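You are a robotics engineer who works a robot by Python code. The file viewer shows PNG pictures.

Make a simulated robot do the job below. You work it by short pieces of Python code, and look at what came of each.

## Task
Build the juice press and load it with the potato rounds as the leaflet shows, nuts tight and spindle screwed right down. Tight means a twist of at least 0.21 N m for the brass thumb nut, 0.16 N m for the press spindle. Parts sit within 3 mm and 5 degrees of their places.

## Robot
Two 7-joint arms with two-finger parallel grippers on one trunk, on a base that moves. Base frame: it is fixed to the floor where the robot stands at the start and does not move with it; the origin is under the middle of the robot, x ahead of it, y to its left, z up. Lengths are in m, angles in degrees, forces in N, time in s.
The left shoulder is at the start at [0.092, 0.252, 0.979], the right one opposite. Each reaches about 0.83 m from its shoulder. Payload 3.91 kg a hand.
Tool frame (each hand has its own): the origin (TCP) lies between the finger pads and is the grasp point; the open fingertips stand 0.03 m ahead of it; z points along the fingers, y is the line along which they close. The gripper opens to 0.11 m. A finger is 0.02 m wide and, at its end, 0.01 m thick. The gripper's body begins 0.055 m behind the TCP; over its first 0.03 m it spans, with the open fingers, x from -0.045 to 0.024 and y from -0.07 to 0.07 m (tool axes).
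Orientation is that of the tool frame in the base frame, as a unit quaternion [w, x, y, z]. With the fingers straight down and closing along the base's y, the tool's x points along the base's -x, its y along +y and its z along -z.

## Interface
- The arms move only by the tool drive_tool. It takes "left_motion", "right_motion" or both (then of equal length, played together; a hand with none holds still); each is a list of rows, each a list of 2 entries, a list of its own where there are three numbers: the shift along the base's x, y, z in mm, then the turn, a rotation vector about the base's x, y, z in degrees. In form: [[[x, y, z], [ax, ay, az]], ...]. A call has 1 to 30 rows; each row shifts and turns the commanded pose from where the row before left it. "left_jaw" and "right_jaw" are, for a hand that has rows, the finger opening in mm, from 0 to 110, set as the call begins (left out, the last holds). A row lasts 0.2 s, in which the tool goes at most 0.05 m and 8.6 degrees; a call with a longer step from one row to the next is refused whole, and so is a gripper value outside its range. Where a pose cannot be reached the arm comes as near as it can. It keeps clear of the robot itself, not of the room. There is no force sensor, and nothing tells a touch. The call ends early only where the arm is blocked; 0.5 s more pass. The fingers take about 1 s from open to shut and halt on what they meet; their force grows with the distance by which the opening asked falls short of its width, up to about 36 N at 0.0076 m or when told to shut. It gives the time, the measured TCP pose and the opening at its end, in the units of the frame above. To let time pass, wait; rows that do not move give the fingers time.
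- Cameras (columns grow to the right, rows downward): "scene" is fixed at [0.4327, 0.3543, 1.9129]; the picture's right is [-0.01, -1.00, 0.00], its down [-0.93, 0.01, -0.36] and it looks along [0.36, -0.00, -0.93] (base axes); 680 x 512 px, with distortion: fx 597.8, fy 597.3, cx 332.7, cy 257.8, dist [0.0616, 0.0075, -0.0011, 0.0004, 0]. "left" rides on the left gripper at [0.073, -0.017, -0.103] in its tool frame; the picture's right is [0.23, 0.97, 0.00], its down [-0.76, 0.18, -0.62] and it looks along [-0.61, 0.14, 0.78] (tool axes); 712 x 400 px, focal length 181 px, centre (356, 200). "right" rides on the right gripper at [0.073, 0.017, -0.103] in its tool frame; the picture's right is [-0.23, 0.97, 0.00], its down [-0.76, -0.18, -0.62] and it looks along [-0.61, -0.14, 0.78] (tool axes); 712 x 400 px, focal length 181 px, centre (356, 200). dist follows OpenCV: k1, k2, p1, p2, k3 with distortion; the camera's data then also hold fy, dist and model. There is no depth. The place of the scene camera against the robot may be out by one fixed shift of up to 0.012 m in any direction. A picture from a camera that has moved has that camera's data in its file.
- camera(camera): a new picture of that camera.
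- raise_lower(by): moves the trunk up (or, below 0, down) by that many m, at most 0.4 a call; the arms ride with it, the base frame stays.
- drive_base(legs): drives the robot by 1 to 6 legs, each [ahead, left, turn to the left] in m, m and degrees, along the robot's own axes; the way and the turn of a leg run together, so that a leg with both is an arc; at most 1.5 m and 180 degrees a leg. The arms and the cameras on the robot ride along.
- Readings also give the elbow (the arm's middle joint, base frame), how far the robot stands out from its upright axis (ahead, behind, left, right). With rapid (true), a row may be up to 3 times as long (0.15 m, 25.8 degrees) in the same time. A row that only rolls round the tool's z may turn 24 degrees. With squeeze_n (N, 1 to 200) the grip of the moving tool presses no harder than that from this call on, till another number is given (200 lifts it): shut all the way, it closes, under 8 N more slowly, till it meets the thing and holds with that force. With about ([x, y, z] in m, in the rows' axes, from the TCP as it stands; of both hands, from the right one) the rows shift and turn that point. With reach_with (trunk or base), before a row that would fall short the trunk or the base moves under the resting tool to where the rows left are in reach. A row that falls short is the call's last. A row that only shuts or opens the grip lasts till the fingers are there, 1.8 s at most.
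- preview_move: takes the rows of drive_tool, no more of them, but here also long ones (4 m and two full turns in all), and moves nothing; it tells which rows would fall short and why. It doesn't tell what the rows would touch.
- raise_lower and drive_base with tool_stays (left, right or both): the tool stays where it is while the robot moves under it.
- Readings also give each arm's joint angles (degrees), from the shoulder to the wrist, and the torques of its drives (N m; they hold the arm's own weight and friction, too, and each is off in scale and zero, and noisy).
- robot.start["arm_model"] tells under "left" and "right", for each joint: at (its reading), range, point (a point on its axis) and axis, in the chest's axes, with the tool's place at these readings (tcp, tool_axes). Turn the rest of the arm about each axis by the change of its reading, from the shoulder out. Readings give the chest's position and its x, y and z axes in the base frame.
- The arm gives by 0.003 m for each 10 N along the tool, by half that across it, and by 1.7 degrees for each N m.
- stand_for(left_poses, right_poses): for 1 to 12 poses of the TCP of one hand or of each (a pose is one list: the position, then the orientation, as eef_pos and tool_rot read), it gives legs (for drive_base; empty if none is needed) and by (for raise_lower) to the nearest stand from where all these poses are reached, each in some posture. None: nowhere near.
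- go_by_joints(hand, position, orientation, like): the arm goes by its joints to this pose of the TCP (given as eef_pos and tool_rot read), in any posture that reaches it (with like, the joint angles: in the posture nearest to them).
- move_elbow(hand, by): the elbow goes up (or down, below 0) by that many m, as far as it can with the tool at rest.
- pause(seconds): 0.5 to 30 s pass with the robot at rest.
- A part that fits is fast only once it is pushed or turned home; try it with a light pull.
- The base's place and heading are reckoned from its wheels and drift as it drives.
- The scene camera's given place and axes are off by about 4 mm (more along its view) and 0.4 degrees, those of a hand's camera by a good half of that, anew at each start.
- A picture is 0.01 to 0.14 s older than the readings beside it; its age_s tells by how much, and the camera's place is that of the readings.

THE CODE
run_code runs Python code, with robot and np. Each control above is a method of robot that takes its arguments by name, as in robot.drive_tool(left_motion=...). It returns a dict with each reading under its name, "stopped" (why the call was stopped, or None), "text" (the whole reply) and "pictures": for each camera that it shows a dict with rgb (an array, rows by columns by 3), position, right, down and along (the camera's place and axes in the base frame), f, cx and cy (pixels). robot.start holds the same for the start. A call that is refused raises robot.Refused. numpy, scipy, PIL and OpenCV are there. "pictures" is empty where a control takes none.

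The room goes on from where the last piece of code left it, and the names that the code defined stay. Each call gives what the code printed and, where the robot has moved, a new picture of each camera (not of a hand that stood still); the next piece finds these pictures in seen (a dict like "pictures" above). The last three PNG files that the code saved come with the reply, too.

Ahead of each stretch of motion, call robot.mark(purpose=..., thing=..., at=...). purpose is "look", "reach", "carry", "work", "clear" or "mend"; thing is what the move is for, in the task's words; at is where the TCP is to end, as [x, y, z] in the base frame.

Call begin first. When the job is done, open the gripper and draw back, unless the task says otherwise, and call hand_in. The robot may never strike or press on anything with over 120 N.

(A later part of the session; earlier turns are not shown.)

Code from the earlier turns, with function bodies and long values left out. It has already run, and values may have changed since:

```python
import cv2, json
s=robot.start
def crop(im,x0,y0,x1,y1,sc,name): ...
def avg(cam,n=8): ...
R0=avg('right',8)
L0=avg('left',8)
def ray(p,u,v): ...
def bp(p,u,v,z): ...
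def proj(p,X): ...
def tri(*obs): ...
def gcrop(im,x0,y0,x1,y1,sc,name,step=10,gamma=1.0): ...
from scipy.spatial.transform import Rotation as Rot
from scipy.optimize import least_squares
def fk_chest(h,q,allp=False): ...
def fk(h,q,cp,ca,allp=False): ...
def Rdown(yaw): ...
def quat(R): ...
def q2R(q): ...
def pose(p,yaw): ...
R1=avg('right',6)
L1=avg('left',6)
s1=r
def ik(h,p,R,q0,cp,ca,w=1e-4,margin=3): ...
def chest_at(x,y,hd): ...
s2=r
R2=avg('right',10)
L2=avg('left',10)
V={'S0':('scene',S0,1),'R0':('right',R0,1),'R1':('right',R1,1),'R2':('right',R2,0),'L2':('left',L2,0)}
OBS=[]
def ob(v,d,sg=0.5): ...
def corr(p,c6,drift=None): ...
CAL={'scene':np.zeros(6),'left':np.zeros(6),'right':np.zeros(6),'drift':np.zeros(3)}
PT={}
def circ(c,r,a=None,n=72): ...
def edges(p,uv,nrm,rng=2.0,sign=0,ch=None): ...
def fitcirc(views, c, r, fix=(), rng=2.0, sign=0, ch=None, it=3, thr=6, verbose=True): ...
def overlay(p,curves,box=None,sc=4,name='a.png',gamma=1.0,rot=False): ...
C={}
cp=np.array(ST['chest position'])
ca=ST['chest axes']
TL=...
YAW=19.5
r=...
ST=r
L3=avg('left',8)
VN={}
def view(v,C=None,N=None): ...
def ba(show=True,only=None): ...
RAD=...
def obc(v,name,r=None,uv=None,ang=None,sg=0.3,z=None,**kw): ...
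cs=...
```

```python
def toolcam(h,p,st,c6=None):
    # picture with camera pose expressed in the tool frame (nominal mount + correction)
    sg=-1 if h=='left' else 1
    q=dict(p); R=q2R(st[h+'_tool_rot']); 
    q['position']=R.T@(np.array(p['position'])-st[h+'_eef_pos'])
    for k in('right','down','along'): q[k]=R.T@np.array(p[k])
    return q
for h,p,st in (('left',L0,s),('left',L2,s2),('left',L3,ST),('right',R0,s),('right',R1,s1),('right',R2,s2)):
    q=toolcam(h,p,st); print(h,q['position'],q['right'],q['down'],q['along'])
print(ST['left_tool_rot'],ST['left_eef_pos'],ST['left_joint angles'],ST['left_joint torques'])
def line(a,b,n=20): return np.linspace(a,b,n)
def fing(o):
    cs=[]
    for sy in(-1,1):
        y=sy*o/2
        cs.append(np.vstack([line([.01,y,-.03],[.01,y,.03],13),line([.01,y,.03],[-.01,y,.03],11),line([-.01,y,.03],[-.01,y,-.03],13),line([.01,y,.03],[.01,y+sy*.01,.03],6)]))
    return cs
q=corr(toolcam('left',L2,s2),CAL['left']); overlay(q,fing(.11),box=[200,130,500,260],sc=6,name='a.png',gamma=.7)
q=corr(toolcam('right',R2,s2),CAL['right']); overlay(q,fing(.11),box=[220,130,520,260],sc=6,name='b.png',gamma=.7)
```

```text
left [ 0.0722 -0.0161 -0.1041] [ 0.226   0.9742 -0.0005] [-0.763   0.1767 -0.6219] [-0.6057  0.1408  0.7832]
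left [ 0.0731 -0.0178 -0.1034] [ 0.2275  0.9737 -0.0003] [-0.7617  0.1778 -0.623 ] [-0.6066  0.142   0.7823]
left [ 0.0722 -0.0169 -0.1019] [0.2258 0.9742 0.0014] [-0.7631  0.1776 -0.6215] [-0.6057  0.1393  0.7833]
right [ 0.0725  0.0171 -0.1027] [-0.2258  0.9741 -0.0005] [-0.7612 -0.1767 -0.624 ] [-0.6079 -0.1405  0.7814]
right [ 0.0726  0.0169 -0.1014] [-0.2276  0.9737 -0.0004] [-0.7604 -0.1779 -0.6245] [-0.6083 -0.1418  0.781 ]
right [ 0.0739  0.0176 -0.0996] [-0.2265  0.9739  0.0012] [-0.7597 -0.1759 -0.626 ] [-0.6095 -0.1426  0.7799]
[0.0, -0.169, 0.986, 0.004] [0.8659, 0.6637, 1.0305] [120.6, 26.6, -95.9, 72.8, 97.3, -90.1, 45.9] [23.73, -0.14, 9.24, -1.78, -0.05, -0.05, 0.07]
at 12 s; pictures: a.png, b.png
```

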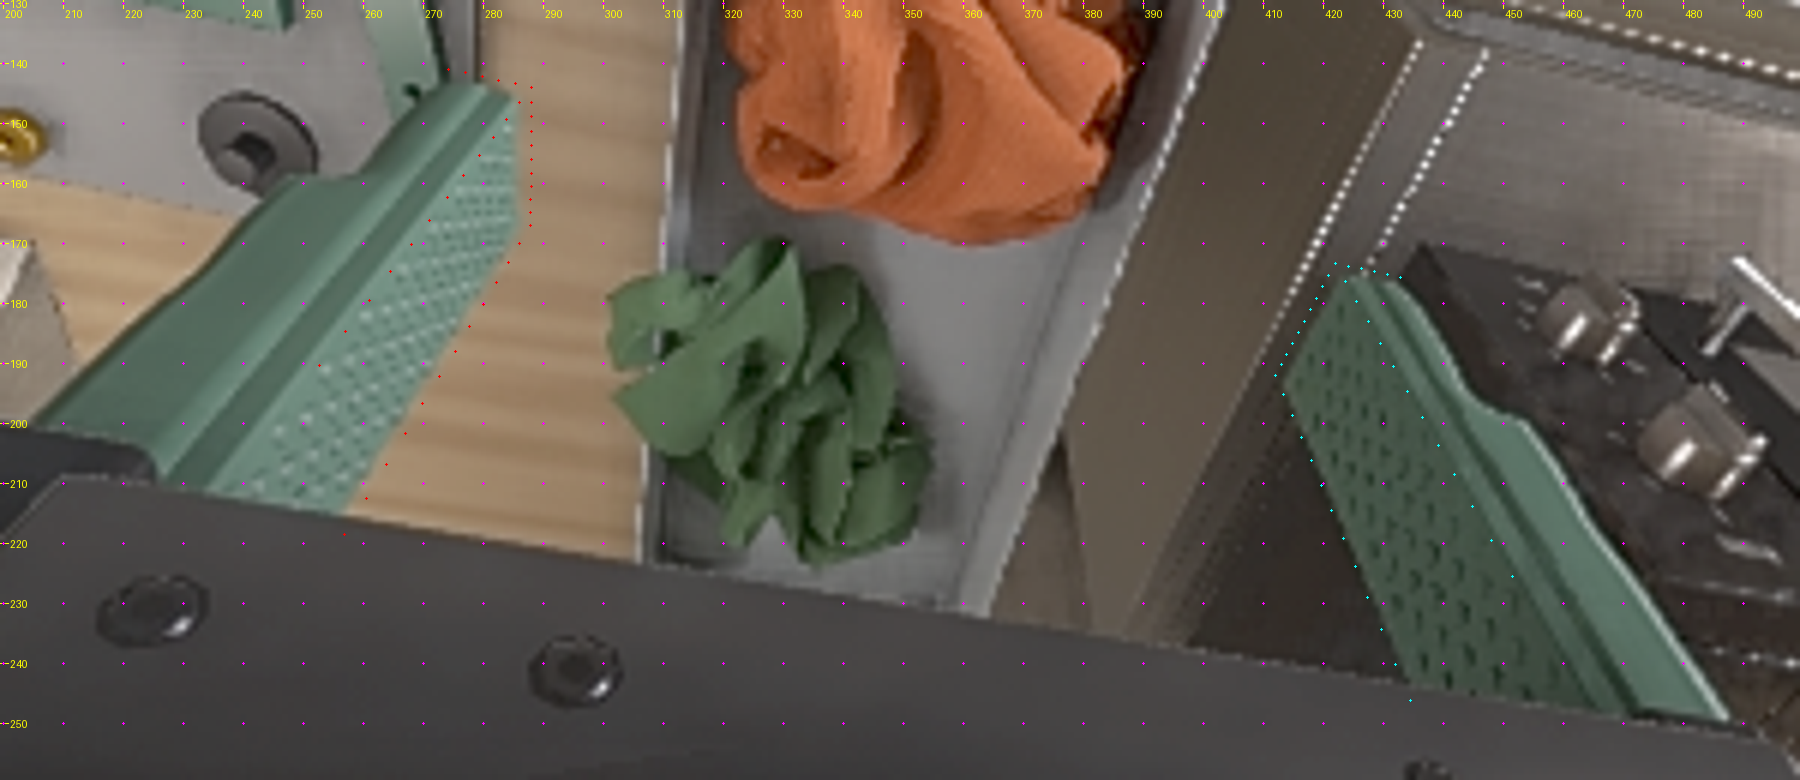

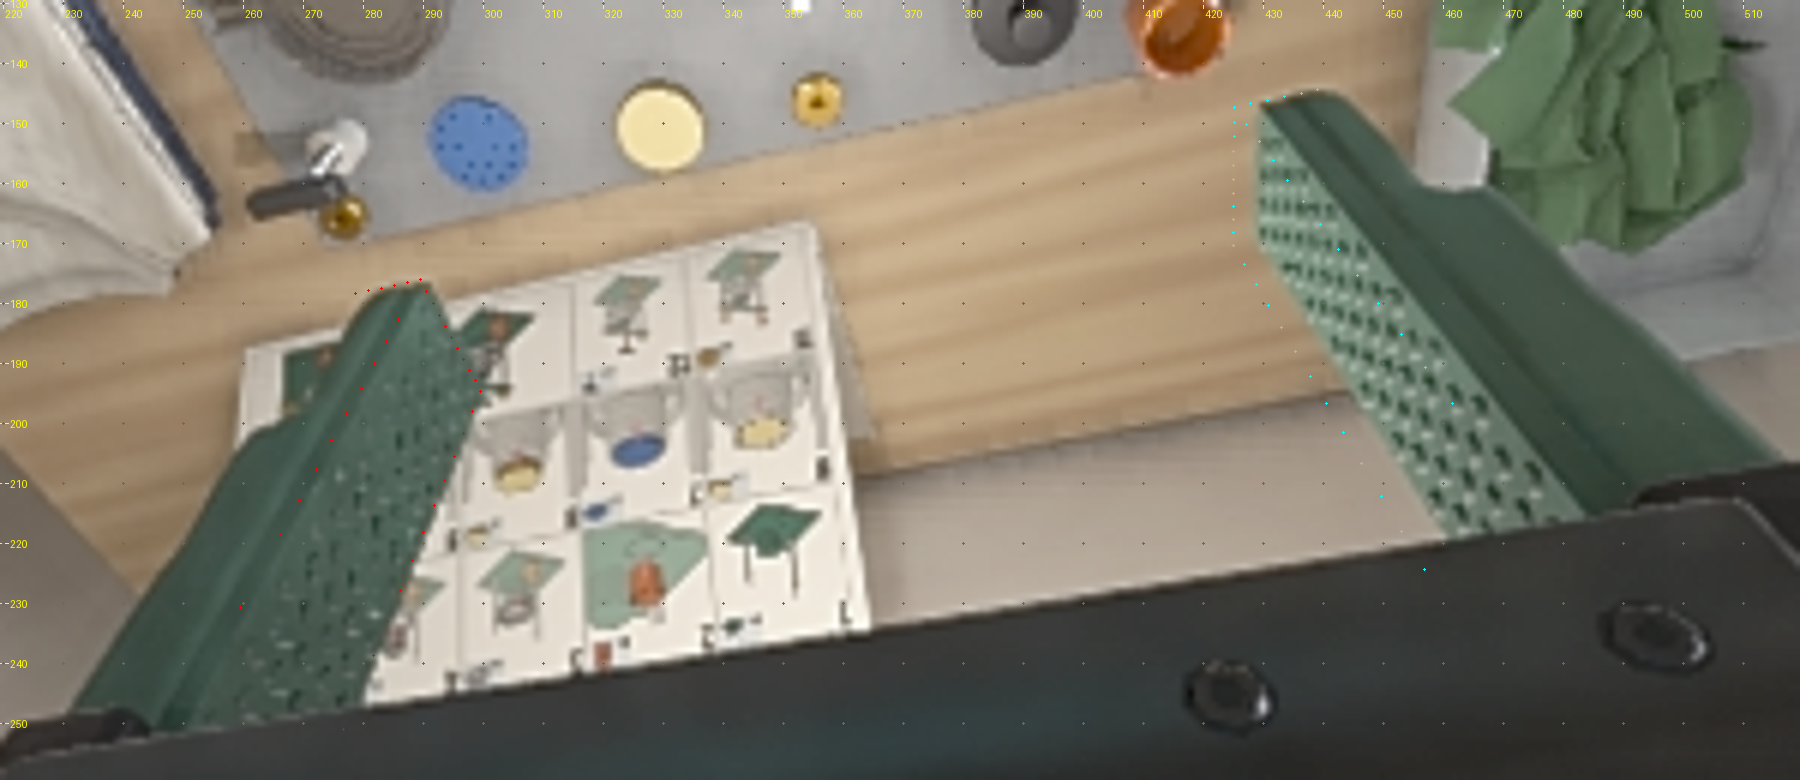

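```python
Rb=avg('right',6)
for p in (R2,Rb): print(p['position'],p['right'],p['down'],p['along'])
print(s2['right_eef_pos'],ST['right_eef_pos'])
a=cv2.cvtColor(R2['rgb'],cv2.COLOR_RGB2GRAY).astype(np.float32)[10:150,220:400];b=cv2.cvtColor(Rb['rgb'],cv2.COLOR_RGB2GRAY).astype(np.float32)[10:150,220:400]
print(cv2.phaseCorrelate(a,b))
for h,p,st in (('left',L0,s),('left',L1,s1),('left',L2,s2),('left',L3,ST),('right',R0,s),('right',R1,s1),('right',R2,s2),('right',Rb,ST)):
    T,A=fk(h,st[h+'_joint angles'],np.array(st['chest position']),st['chest axes'])
    print(h,A.T@(np.array(p['position'])-T), toolcam(h,p,st)['position'], A.T@p['along'])
print(robot.camera(camera='left')['text'])
```

```text
[0.6894 0.451  1.463 ] [-0.1088  0.994  -0.0013] [0.7763 0.0858 0.6244] [ 0.6208  0.067  -0.7811]
[0.6887 0.45   1.4645] [-0.1081  0.9942 -0.0021] [0.7766 0.0857 0.6241] [ 0.6206  0.0658 -0.7813]
[0.7648, 0.4588, 1.3632] [0.764, 0.4577, 1.3619]
((0.1578946831839687, 0.10017637821907499), 0.9976466107515641)
left [ 0.0725 -0.0166 -0.1025] [ 0.0722 -0.0161 -0.1041] [-0.6058  0.1416  0.783 ]
left [ 0.0717 -0.0167 -0.1011] [ 0.0717 -0.0172 -0.1014] [-0.6091  0.1436  0.7799]
left [ 0.0732 -0.0171 -0.1031] [ 0.0731 -0.0178 -0.1034] [-0.606   0.1406  0.7831]
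left [ 0.0734 -0.0176 -0.1034] [ 0.0722 -0.0169 -0.1019] [-0.6072  0.1418  0.7816]
right [ 0.0727  0.0179 -0.1011] [ 0.0725  0.0171 -0.1027] [-0.607  -0.1402  0.782 ]
right [ 0.0715  0.0171 -0.1005] [ 0.0726  0.0169 -0.1014] [-0.6071 -0.1415  0.7818]
right [ 0.0737  0.0176 -0.1017] [ 0.0739  0.0176 -0.0996] [-0.6073 -0.1407  0.7818]
right [ 0.0738  0.0165 -0.1033] [ 0.0736  0.0178 -0.1026] [-0.606  -0.142   0.7824]
taken
at 12 s; pictures: none, as the robot has not moved
```

```python
from scipy.spatial.transform import Slerp
from scipy.ndimage import uniform_filter1d
def mount(h):
    sy=-1 if h=='left' else 1
    al=np.array([-0.607,-sy*0.1415,0.782]); al/=np.linalg.norm(al); ri=np.array([-sy*0.2270,0.9739,0]); ri-=al*(ri@al); ri/=np.linalg.norm(ri)
    return np.array([0.073,sy*0.017,-0.1027]),np.array([ri,np.cross(al,ri),al]).T
CMD={'left':[np.array([0.866,0.664,1.03]),Rdown(YAW)],'right':[(np.array(ST['right_eef_pos'])+s2['right_eef_pos'])/2,q2R(ST['right_tool_rot'])]}
TP={}
def snap(h,name,n=6,st=None):
    st=st or ST; p=avg(h,n); mp,mR=mount(h)
    M=np.array([p['right'],p['down'],p['along']]).T; Rc=Rot.from_matrix(M@mR.T); Re=Rot.from_matrix(q2R(st[h+'_tool_rot']))
    R=Rot.concatenate([Rc,Re]).mean(weights=[.6,.4]).as_matrix()
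    Tc=np.array(p['position'])-R@mp; Te=np.array(st[h+'_eef_pos']); T=(Tc+Te)/2
    print(name,'TCP',T,'cam-cmd',((Tc-CMD[h][0])*1e3).round(1),'eef-cmd',((Te-CMD[h][0])*1e3).round(1),'rot-cmd',np.degrees(Rot.from_matrix(R@CMD[h][1].T).as_rotvec()).round(2),'open',st[h+'_opening'])
    p['position']=T+R@mp; p['right'],p['down'],p['along']=(R@mR).T
    V[name]=(h,p,0); TP[name]=(T,R); return view(name)
def tview(name):
    h,p,_=V[name]; mp,mR=mount(h); q=dict(p); q['position']=mp; q['right'],q['down'],q['along']=mR.T
    return corr(q,CAL[h])
def plan(h,wps,v=0.22,w=40.,smooth=2.0,start=None):
    # wps: (pos, R or yaw or None[, speed]); returns poses, one per 0.2 s row
    p0,R0_=start or CMD[h]; P=[np.array(p0)];Rs=[R0_];t=[0.]
    for wp in wps:
        p=np.array(wp[0],float); R=wp[1]; sp=wp[2] if len(wp)>2 else v
        if R is None: R=Rs[-1]
        if np.isscalar(R): R=Rdown(R)
        a=np.degrees(Rot.from_matrix(R@Rs[-1].T).magnitude())
        t.append(t[-1]+max(np.linalg.norm(p-P[-1])/sp,a/w,1e-3)); P.append(p);Rs.append(R)
    dt=0.01; pad=smooth*0.2; T=t[-1]; n=int(np.ceil((T+pad)/0.2)); k=(n*0.2-pad)/T; t=np.array(t)*k; T*=k
    ts=np.arange(0,n*20+1)*dt-pad/2; tc=np.clip(ts,0,t[-1])
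    X=np.stack([np.interp(tc,t,np.array(P)[:,i]) for i in range(3)],-1)
    Q=Slerp(t,Rot.from_matrix(np.array(Rs)))(tc).as_quat()
    for i in range(1,len(Q)):
        if Q[i]@Q[i-1]<0: Q[i]*=-1
    m=int(pad/dt)//2*2+1
    X=uniform_filter1d(X,m,axis=0,mode='nearest');Q=uniform_filter1d(Q,m,axis=0,mode='nearest')
    out=[(X[i*20],Rot.from_quat(Q[i*20]).as_matrix()) for i in range(1,n+1)]; out[-1]=(P[-1],Rs[-1])
    return out
def rows_of(h,ps,start=None):
    p,R=start or CMD[h]; rows=[]
    for a,b in ps:
        rows.append([[round(float(x),3) for x in (a-p)*1000],[round(float(x),3) for x in np.degrees(Rot.from_matrix(b@R.T).as_rotvec())]]); p,R=a,b
    return rows
def brief(r,hs):
    print('t',r['clock'],'stopped',r['stopped'])
    for h in hs: print(' ',h,r[h+'_eef_pos'],'open',r[h+'_opening'],'q',r[h+'_joint angles'],'tau',r[h+'_joint torques'])
def run(left=None,right=None,lj=None,rj=None,quiet=False,**kw):
    global ST
    PS={h:list(x) for h,x in(('left',left),('right',right)) if x is not None}; n=max(len(x) for x in PS.values())
    for h in PS: PS[h]+=[PS[h][-1]]*(n-len(PS[h]))
    for i in range(0,n,30):
        a=dict(kw)
        for h in PS:
            a[h+'_motion']=rows_of(h,PS[h][i:i+30]); j=lj if h=='left' else rj
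            if j is not None: a[h+'_jaw']=j
        r=robot.drive_tool(**a); ST=r
        if r['stopped']:
            print('STOPPED',r['text'])
            for h in PS: CMD[h]=[np.array(r[h+'_eef_pos']),q2R(r[h+'_tool_rot'])]
            raise RuntimeError('stopped')
        for h in PS: CMD[h]=list(PS[h][i:i+30][-1])
    if not quiet: brief(r,PS)
    return r
def prev(h,ps):
    r=robot.preview_move(**{h+'_motion':rows_of(h,ps[:30])}); print(r['text'])
def grip(h,j,**kw): return run(**{h:[tuple(CMD[h])],h[0]+'j':j},**kw)
ps=plan('left',[((0.8696,0.6649,0.93),YAW),((0.8696,0.6649,0.885),YAW,0.12)])
print(rows_of('left',ps)); prev('left',ps)
run(left=ps,lj=64)
p=snap('left','L4')
overlay(p,[circ(PT['cup top'],.0203),circ(PT['knob top'],.0104)],box=[200,60,460,240],sc=6)
```

```text
[[[0.336, 0.084, -9.345], [0.0, 0.0, 0.0]], [[0.977, 0.244, -27.144], [0.0, 0.0, 0.0]], [[1.288, 0.322, -36.163], [0.0, 0.0, 0.0]], [[0.811, 0.203, -30.147], [0.0, 0.0, 0.0]], [[0.188, 0.047, -22.285], [0.0, 0.0, 0.0]], [[0.0, 0.0, -14.816], [0.0, 0.0, 0.0]], [[0.0, 0.0, -5.101], [0.0, 0.0, 0.0]]]
every row is in reach
t 13.5 stopped None
  left [0.8701, 0.6642, 0.8849] open 0.0639 q [108.5, 24.6, -101.0, 69.0, 91.0, -76.6, 44.7] tau [22.87, -0.71, 8.76, -1.38, -0.06, 0.09, 0.04]
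L4 TCP [0.8701 0.6646 0.8847] cam-cmd [ 0.4  0.2 -0.4] eef-cmd [ 0.5 -0.7 -0.1] rot-cmd [-0.02  0.09 -0.08] open 0.0639
at 14 s; pictures: scene, left, a.png
```

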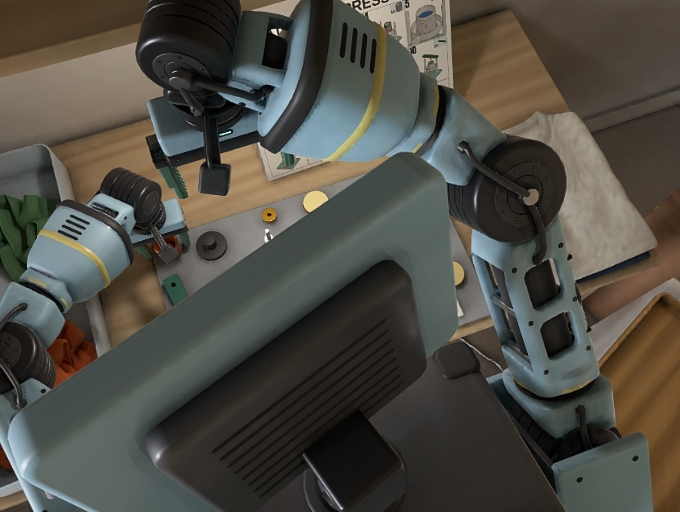

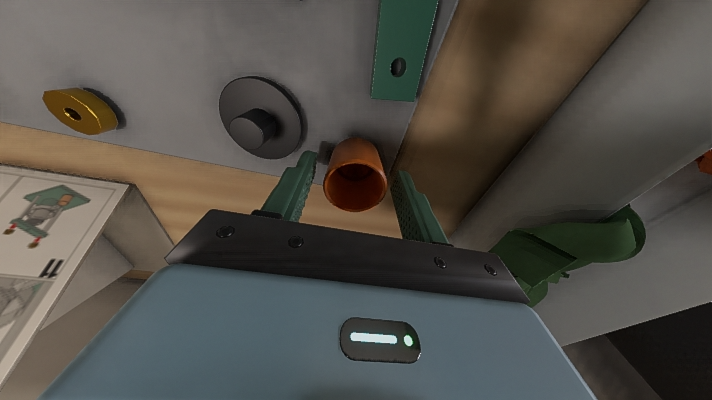

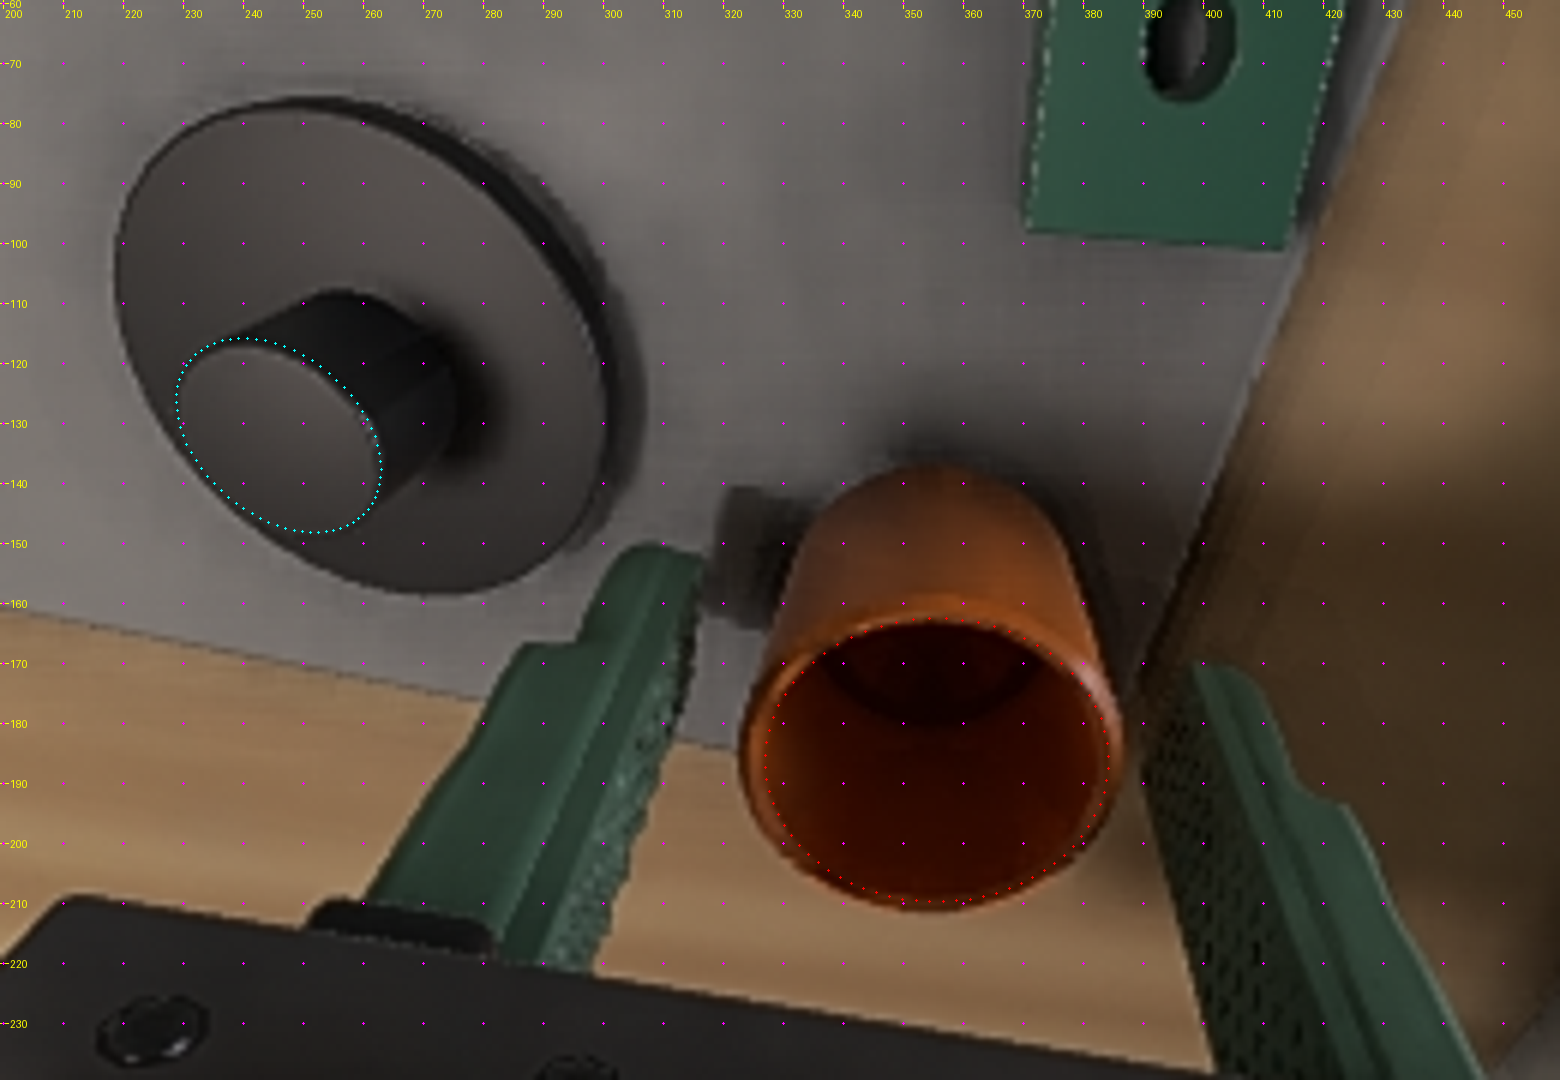

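```python
cs=[obc('L4','cup top',sign=1,thr=4),obc('L4','knob top',thr=3),obc('L4','hole2',sign=1),obc('L4','nut1',r=.0042,sign=1,rng=3)]
ba(only=['cup top','ring','plate NL','ped top','mat NL','knob top'])
p=view('L4')
print('cup bottom',fitcirc([(p,np.arange(150,250,5.))],[*PT['cup top'][:2],0.8325],.023,fix='xyr',rng=3))
grip('left',0,squeeze_n=20)
snap('left','L5'); cupT=fitcirc([tview('L5')],[0,0,0.0035],.0203,fix='r',sign=1,thr=4)
robot.mark(purpose='carry',thing='cup',at=[0.72,0.5188,0.901])
g=PT['ring']
ps=plan('left',[((0.8696,0.6649,0.935),None,0.15),((g[0]+0.005,g[1]+0.005,0.94),None),((g[0],g[1],0.915),None,0.1)])
run(left=ps)
p=snap('left','L6'); cupT=fitcirc([tview('L6')],[0,0,0.0035],.0203,fix='r',sign=1,thr=4)
overlay(p,[circ(PT['ring'],.0259),circ(PT['ped top'],.033)],box=[100,0,460,240],sc=5,gamma=.8)
```

```text
L4 cup top [0.8705 0.6653 0.8813 0.0211] n 60 med res 0.28
L4 knob top [0.8799 0.5861 0.8673 0.0101] n 57 med res 0.11
L4 hole2 [0.7979 0.6496 0.85   0.0048] n 72 med res 0.11
L4 nut1 [0.9416 0.4752 0.8499 0.0041] n 67 med res 0.1
cup top [0.8698 0.6649 0.8822] [1.7 1.6 2. ]
knob top [0.8795 0.5861 0.8676] [1.7 1.6 1.9]
mat NL [0.5565 0.5925 0.834 ] [1.8 1.8 2.1]
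ped top [0.7516 0.4312 0.9047] [1.7 1.6 2.3]
plate NL [0.6167 0.5201 0.8482] [1.8 1.8 2.1]
ring [0.7204 0.5189 0.8502] [1.7 1.7 2.1]
scene [-0.3  3.3 -0.4 -2.2 -2.1 -5.2]
left [-2.5  3.8 -2.5  0.2  0.1  0.7]
right [-3.4 -1.7  0.1 -0.4 -0.2 -0.4]
drift [6.9 0.3 3.7]
R2 [-0.4 -0.2  0.2 -0.  -0.  -0.1]
L2 [-0.6  0.1  0.1 -0.1  0.3  0.1]
L3 [ 0.1  0.4 -0.6  0.  -0.1  0. ]
L4 [ 0.2 -0.1  0.2  0.1 -0.2 -0.1]
rms 0.42791883990934415
[0.8698 0.6649 0.8338 0.023 ] n 14 med res 0.41
cup bottom [0.8698 0.6649 0.8338 0.023 ]
t 14.9 stopped None
  left [0.8703, 0.6639, 0.8846] open 0.0452 q [108.4, 24.6, -101.0, 69.0, 90.9, -76.6, 44.7] tau [23.54, -0.27, 8.73, -1.08, -0.03, 0.0, 0.01]
L5 TCP [0.8703 0.6644 0.8844] cam-cmd [ 0.6 -0.  -0.7] eef-cmd [ 0.7 -1.  -0.4] rot-cmd [-0.02  0.1  -0.09] open 0.0452
[ 0.0025  0.0002 -0.0015  0.0203] n 56 med res 0.19
t 17.2 stopped None
  left [0.7196, 0.5188, 0.9143] open 0.0452 q [113.0, 28.3, -103.2, 113.8, 85.0, -77.9, 86.0] tau [18.99, -0.13, 9.57, 0.57, -0.03, 0.1, 0.03]
L6 TCP [0.7194 0.5191 0.9142] cam-cmd [-1.2  0.6 -1. ] eef-cmd [-0.8 -0.1 -0.7] rot-cmd [ 0.01  0.07 -0.1 ] open 0.0452
[0.0011 0.0007 0.0027 0.0203] n 56 med res 0.19
at 17 s; pictures: scene, left, a.png
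```

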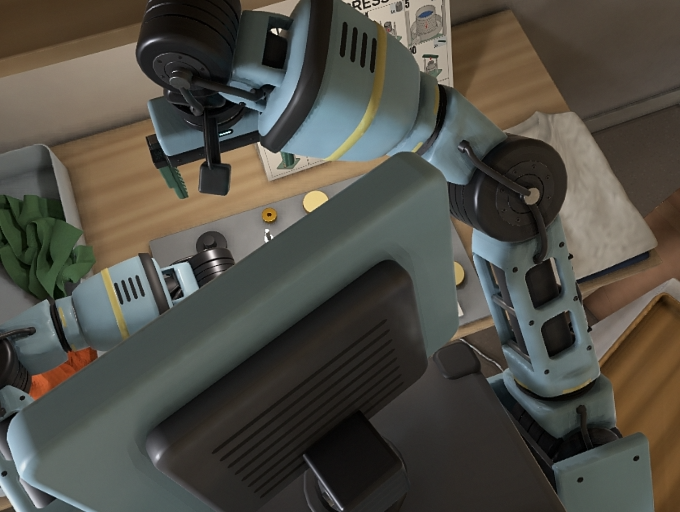

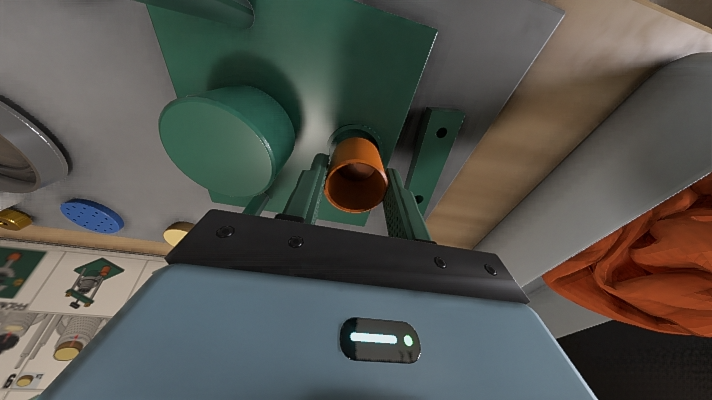

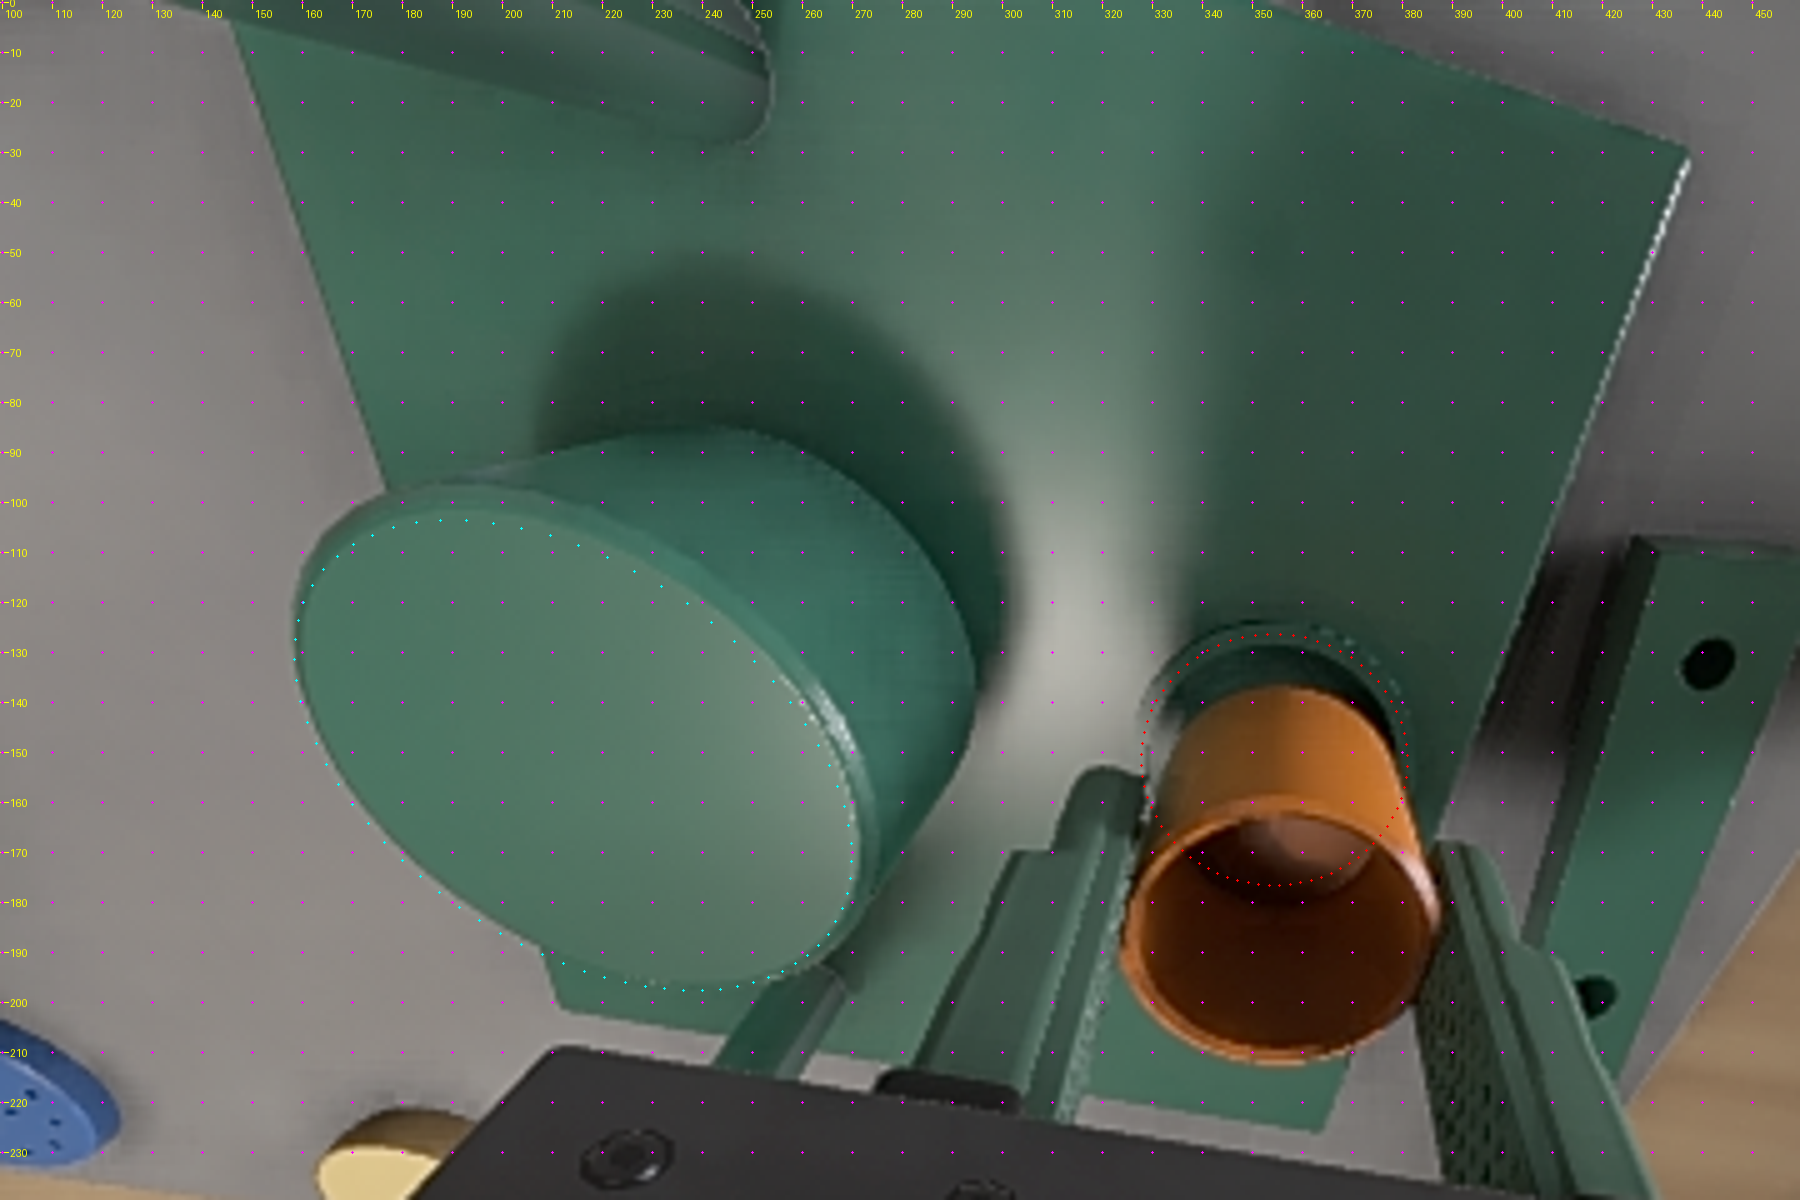

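```python
cs=[obc('L6','ped top',thr=3,ang=np.arange(60,250,4.),fix='zr',rng=2.5),obc('L6','hole1',sign=1),obc('L6','holeM',sign=1,ang=np.arange(120,330,5.),fix='zr')]
ob('L6',{'plate NL':(437.3,29.5,0.7)})
ba(only=['ring','plate NL','ped top','holeM'])
p=view('L6')
x=fitcirc([(p,np.arange(125,275,4.))],PT['ring'],.0245,fix='z',sign=1,rng=2.5,thr=3); cs.append(circ(x[:3],x[3]))
x=fitcirc([(p,np.arange(125,275,4.))],PT['ring'],.0275,fix='z',rng=1.5,thr=3); cs.append(circ(x[:3],x[3]))
T,R=TP['L6']; c=T+R@np.array([0.001,0.0006,0.0027])
x=fitcirc([(p,np.arange(0,360,4.))],c,.0228,fix='r',rng=1.5,ch=[-1,0,1],sign=1); cs.append(circ(x[:3],x[3]))
x=fitcirc([(p,np.arange(140,260,4.))],c-[0,0,0.0485],.0228,fix='zr',rng=2,ch=[-1,0,1],sign=1); cs.append(circ(x[:3],x[3]))
overlay(p,cs,box=[140,80,460,230],sc=6,gamma=.8)
```

```text
L6 ped top [0.7499 0.4319 0.9047 0.033 ] n 47 med res 0.19
L6 hole1 [0.6605 0.5744 0.8499 0.0047] n 72 med res 0.1
L6 holeM [0.7282 0.6115 0.8501 0.0063] n 33 med res 0.1
holeM [0.7294 0.6127 0.8494] [1.7 1.6 1.8]
ped top [0.7515 0.4313 0.9034] [1.6 1.5 1.9]
plate NL [0.6157 0.5195 0.8481] [1.7 1.6 2. ]
ring [0.7201 0.5188 0.8496] [1.7 1.6 2. ]
scene [-0.3  3.3 -0.2 -2.5 -2.5 -5.8]
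left [-2.7  3.6 -1.   0.1  0.2  0.8]
right [-3.  -2.   0.4 -0.4 -0.3 -0.5]
drift [ 6.1 -0.1  3.2]
L2 [-0.3  0.3 -0.2  0.   0.2  0. ]
L3 [ 0.3  0.5 -0.7 -0.  -0.2 -0. ]
L4 [ 0.3  0.   0.2  0.1 -0.5  0. ]
L6 [-0.7 -0.3  0.5 -0.1  0.4  0.1]
rms 0.4593201327988667
big ('L2', 'ped top', 171, 87.5, 0.5) [0.6713 2.165 ]
[0.7218 0.5192 0.8496 0.0245] n 37 med res 0.08
[0.7225 0.5193 0.8496 0.0286] n 36 med res 0.21
[0.7187 0.5188 0.9127 0.0228] n 51 med res 0.1
Traceback (most recent call last):
  File "code21", line 10, in <module>
    x=fitcirc([(p,np.arange(140,260,4.))],c-[0,0,0.0485],.0228,fix='zr',rng=2,ch=[-1,0,1],sign=1); cs.append(circ(x[:3],x[3]))
  File "code12", line 31, in fitcirc
    o=least_squares(f,x[fr],loss='cauchy',f_scale=0.3,x_scale=0.001); x[fr]=o.x
  File "code12", line 30, in f
    return np.concatenate([((proj(p,circ(z[:3],z[3],a))-e)*n).sum(1) for p,a,e,n in D])
           ~~~~~~~~~~~~~~^^^^^^^^^^^^^^^^^^^^^^^^^^^^^^^^^^^^^^^^^^^^^^^^^^^^^^^^^^^^^^
ValueError: need at least one array to concatenate
at 17 s; pictures: none, as the robot has not moved
```

```python
c=CMD['left'][0]
ps=plan('left',[(c+[0.0019,0.0002,-0.008],None,0.04),(c+[0.0019,0.0002,-0.0168],None,0.03)])
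run(left=ps)
p=snap('left','L7'); cupT=fitcirc([tview('L7')],[0.001,0.0006,0.0027],.0203,fix='r',sign=1,thr=4)
gcrop(p['rgb'],300,110,420,230,10,'a.png',gamma=.7)
```

```text
t 18.4 stopped None
  left [0.7214, 0.5196, 0.9023] open 0.0452 q [111.7, 27.8, -103.9, 112.8, 83.4, -77.3, 85.9] tau [14.27, -0.96, 5.89, -1.46, -0.35, 0.35, 0.02]
L7 TCP [0.722  0.519  0.9023] cam-cmd [ 0.3 -0.7  4.2] eef-cmd [-0.9  0.5  4.1] rot-cmd [ 0.11 -0.11 -0.07] open 0.0452
[0.001  0.0006 0.0024 0.0203] n 55 med res 0.19
at 18 s; pictures: scene, left, a.png
```

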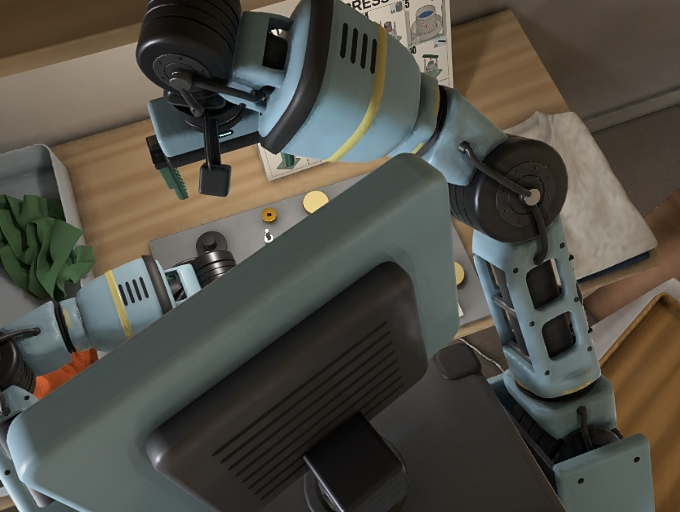

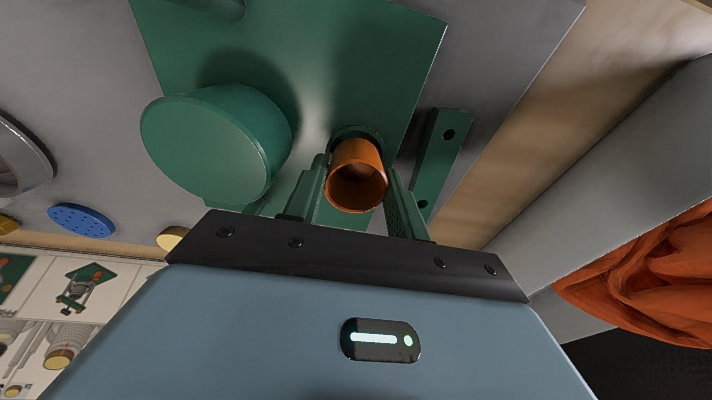

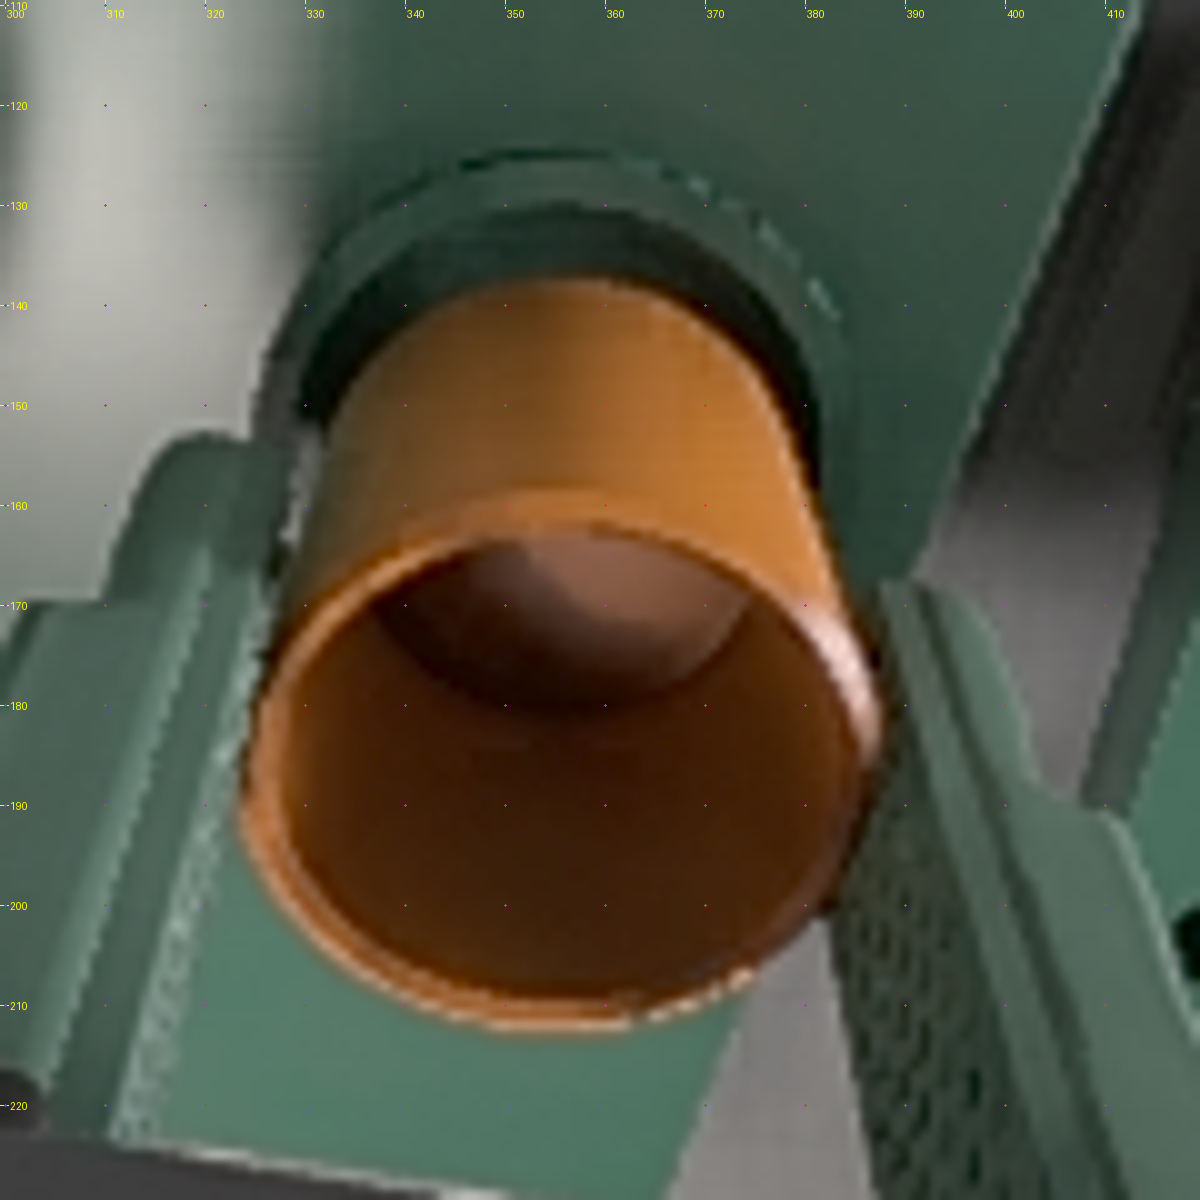

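```python
U=np.array([np.cos(np.radians(YAW)),np.sin(np.radians(YAW)),0]); W=np.array([-U[1],U[0],0]); Z=np.array([0,0,1.])
def uv_(X,o=None):
    d=np.array(X)-(PT['ped top']*[1,1,0] if o is None else o); return np.array([d@U,d@W,d[2]])
obc('L7','ped top',thr=3,ang=np.arange(60,250,4.),fix='zr',rng=2.5),obc('L7','hole1',sign=1)
ob('L7',{'plate NL':(448,22.3,1.0)})
p=view('L7'); T,R=TP['L7']
for z in (0.848,0.851): print('ring in',uv_(bp(p,355,130,z)),'out',uv_(bp(p,355,124.8,z)),'cup',uv_(bp(p,355,137.3,z)))
print('ring',uv_(PT['ring']),'tcp',uv_(T))
c=T+R@np.array([0.001,0.0006,0.0024])
cs=[circ(c,.0228),circ(c-[0,0,.0485],.0228),circ(PT['ring'],.0245),circ(PT['ring'],.0285)]
overlay(p,cs,box=[300,110,420,230],sc=10,gamma=.7)
overlay(view('S0'),cs[2:],box=[220,300,265,345],sc=24,name='b.png')
overlay(view('R0'),cs[2:],box=[545,150,595,190],sc=24,name='c.png')
```

```text
L7 ped top [0.7506 0.4313 0.9034 0.033 ] n 45 med res 0.11
L7 hole1 [0.6608 0.5745 0.8492 0.0048] n 72 med res 0.1
ring in [-0.0226  0.0868  0.848 ] out [-0.0267  0.0858  0.848 ] cup [-0.0166  0.0882  0.848 ]
ring in [-0.0235  0.0866  0.851 ] out [-0.0276  0.0856  0.851 ] cup [-0.0176  0.0879  0.851 ]
ring [-0.0004  0.093   0.8496] tcp [0.0014 0.0925 0.9023]
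at 18 s; pictures: a.png, b.png, c.png
```

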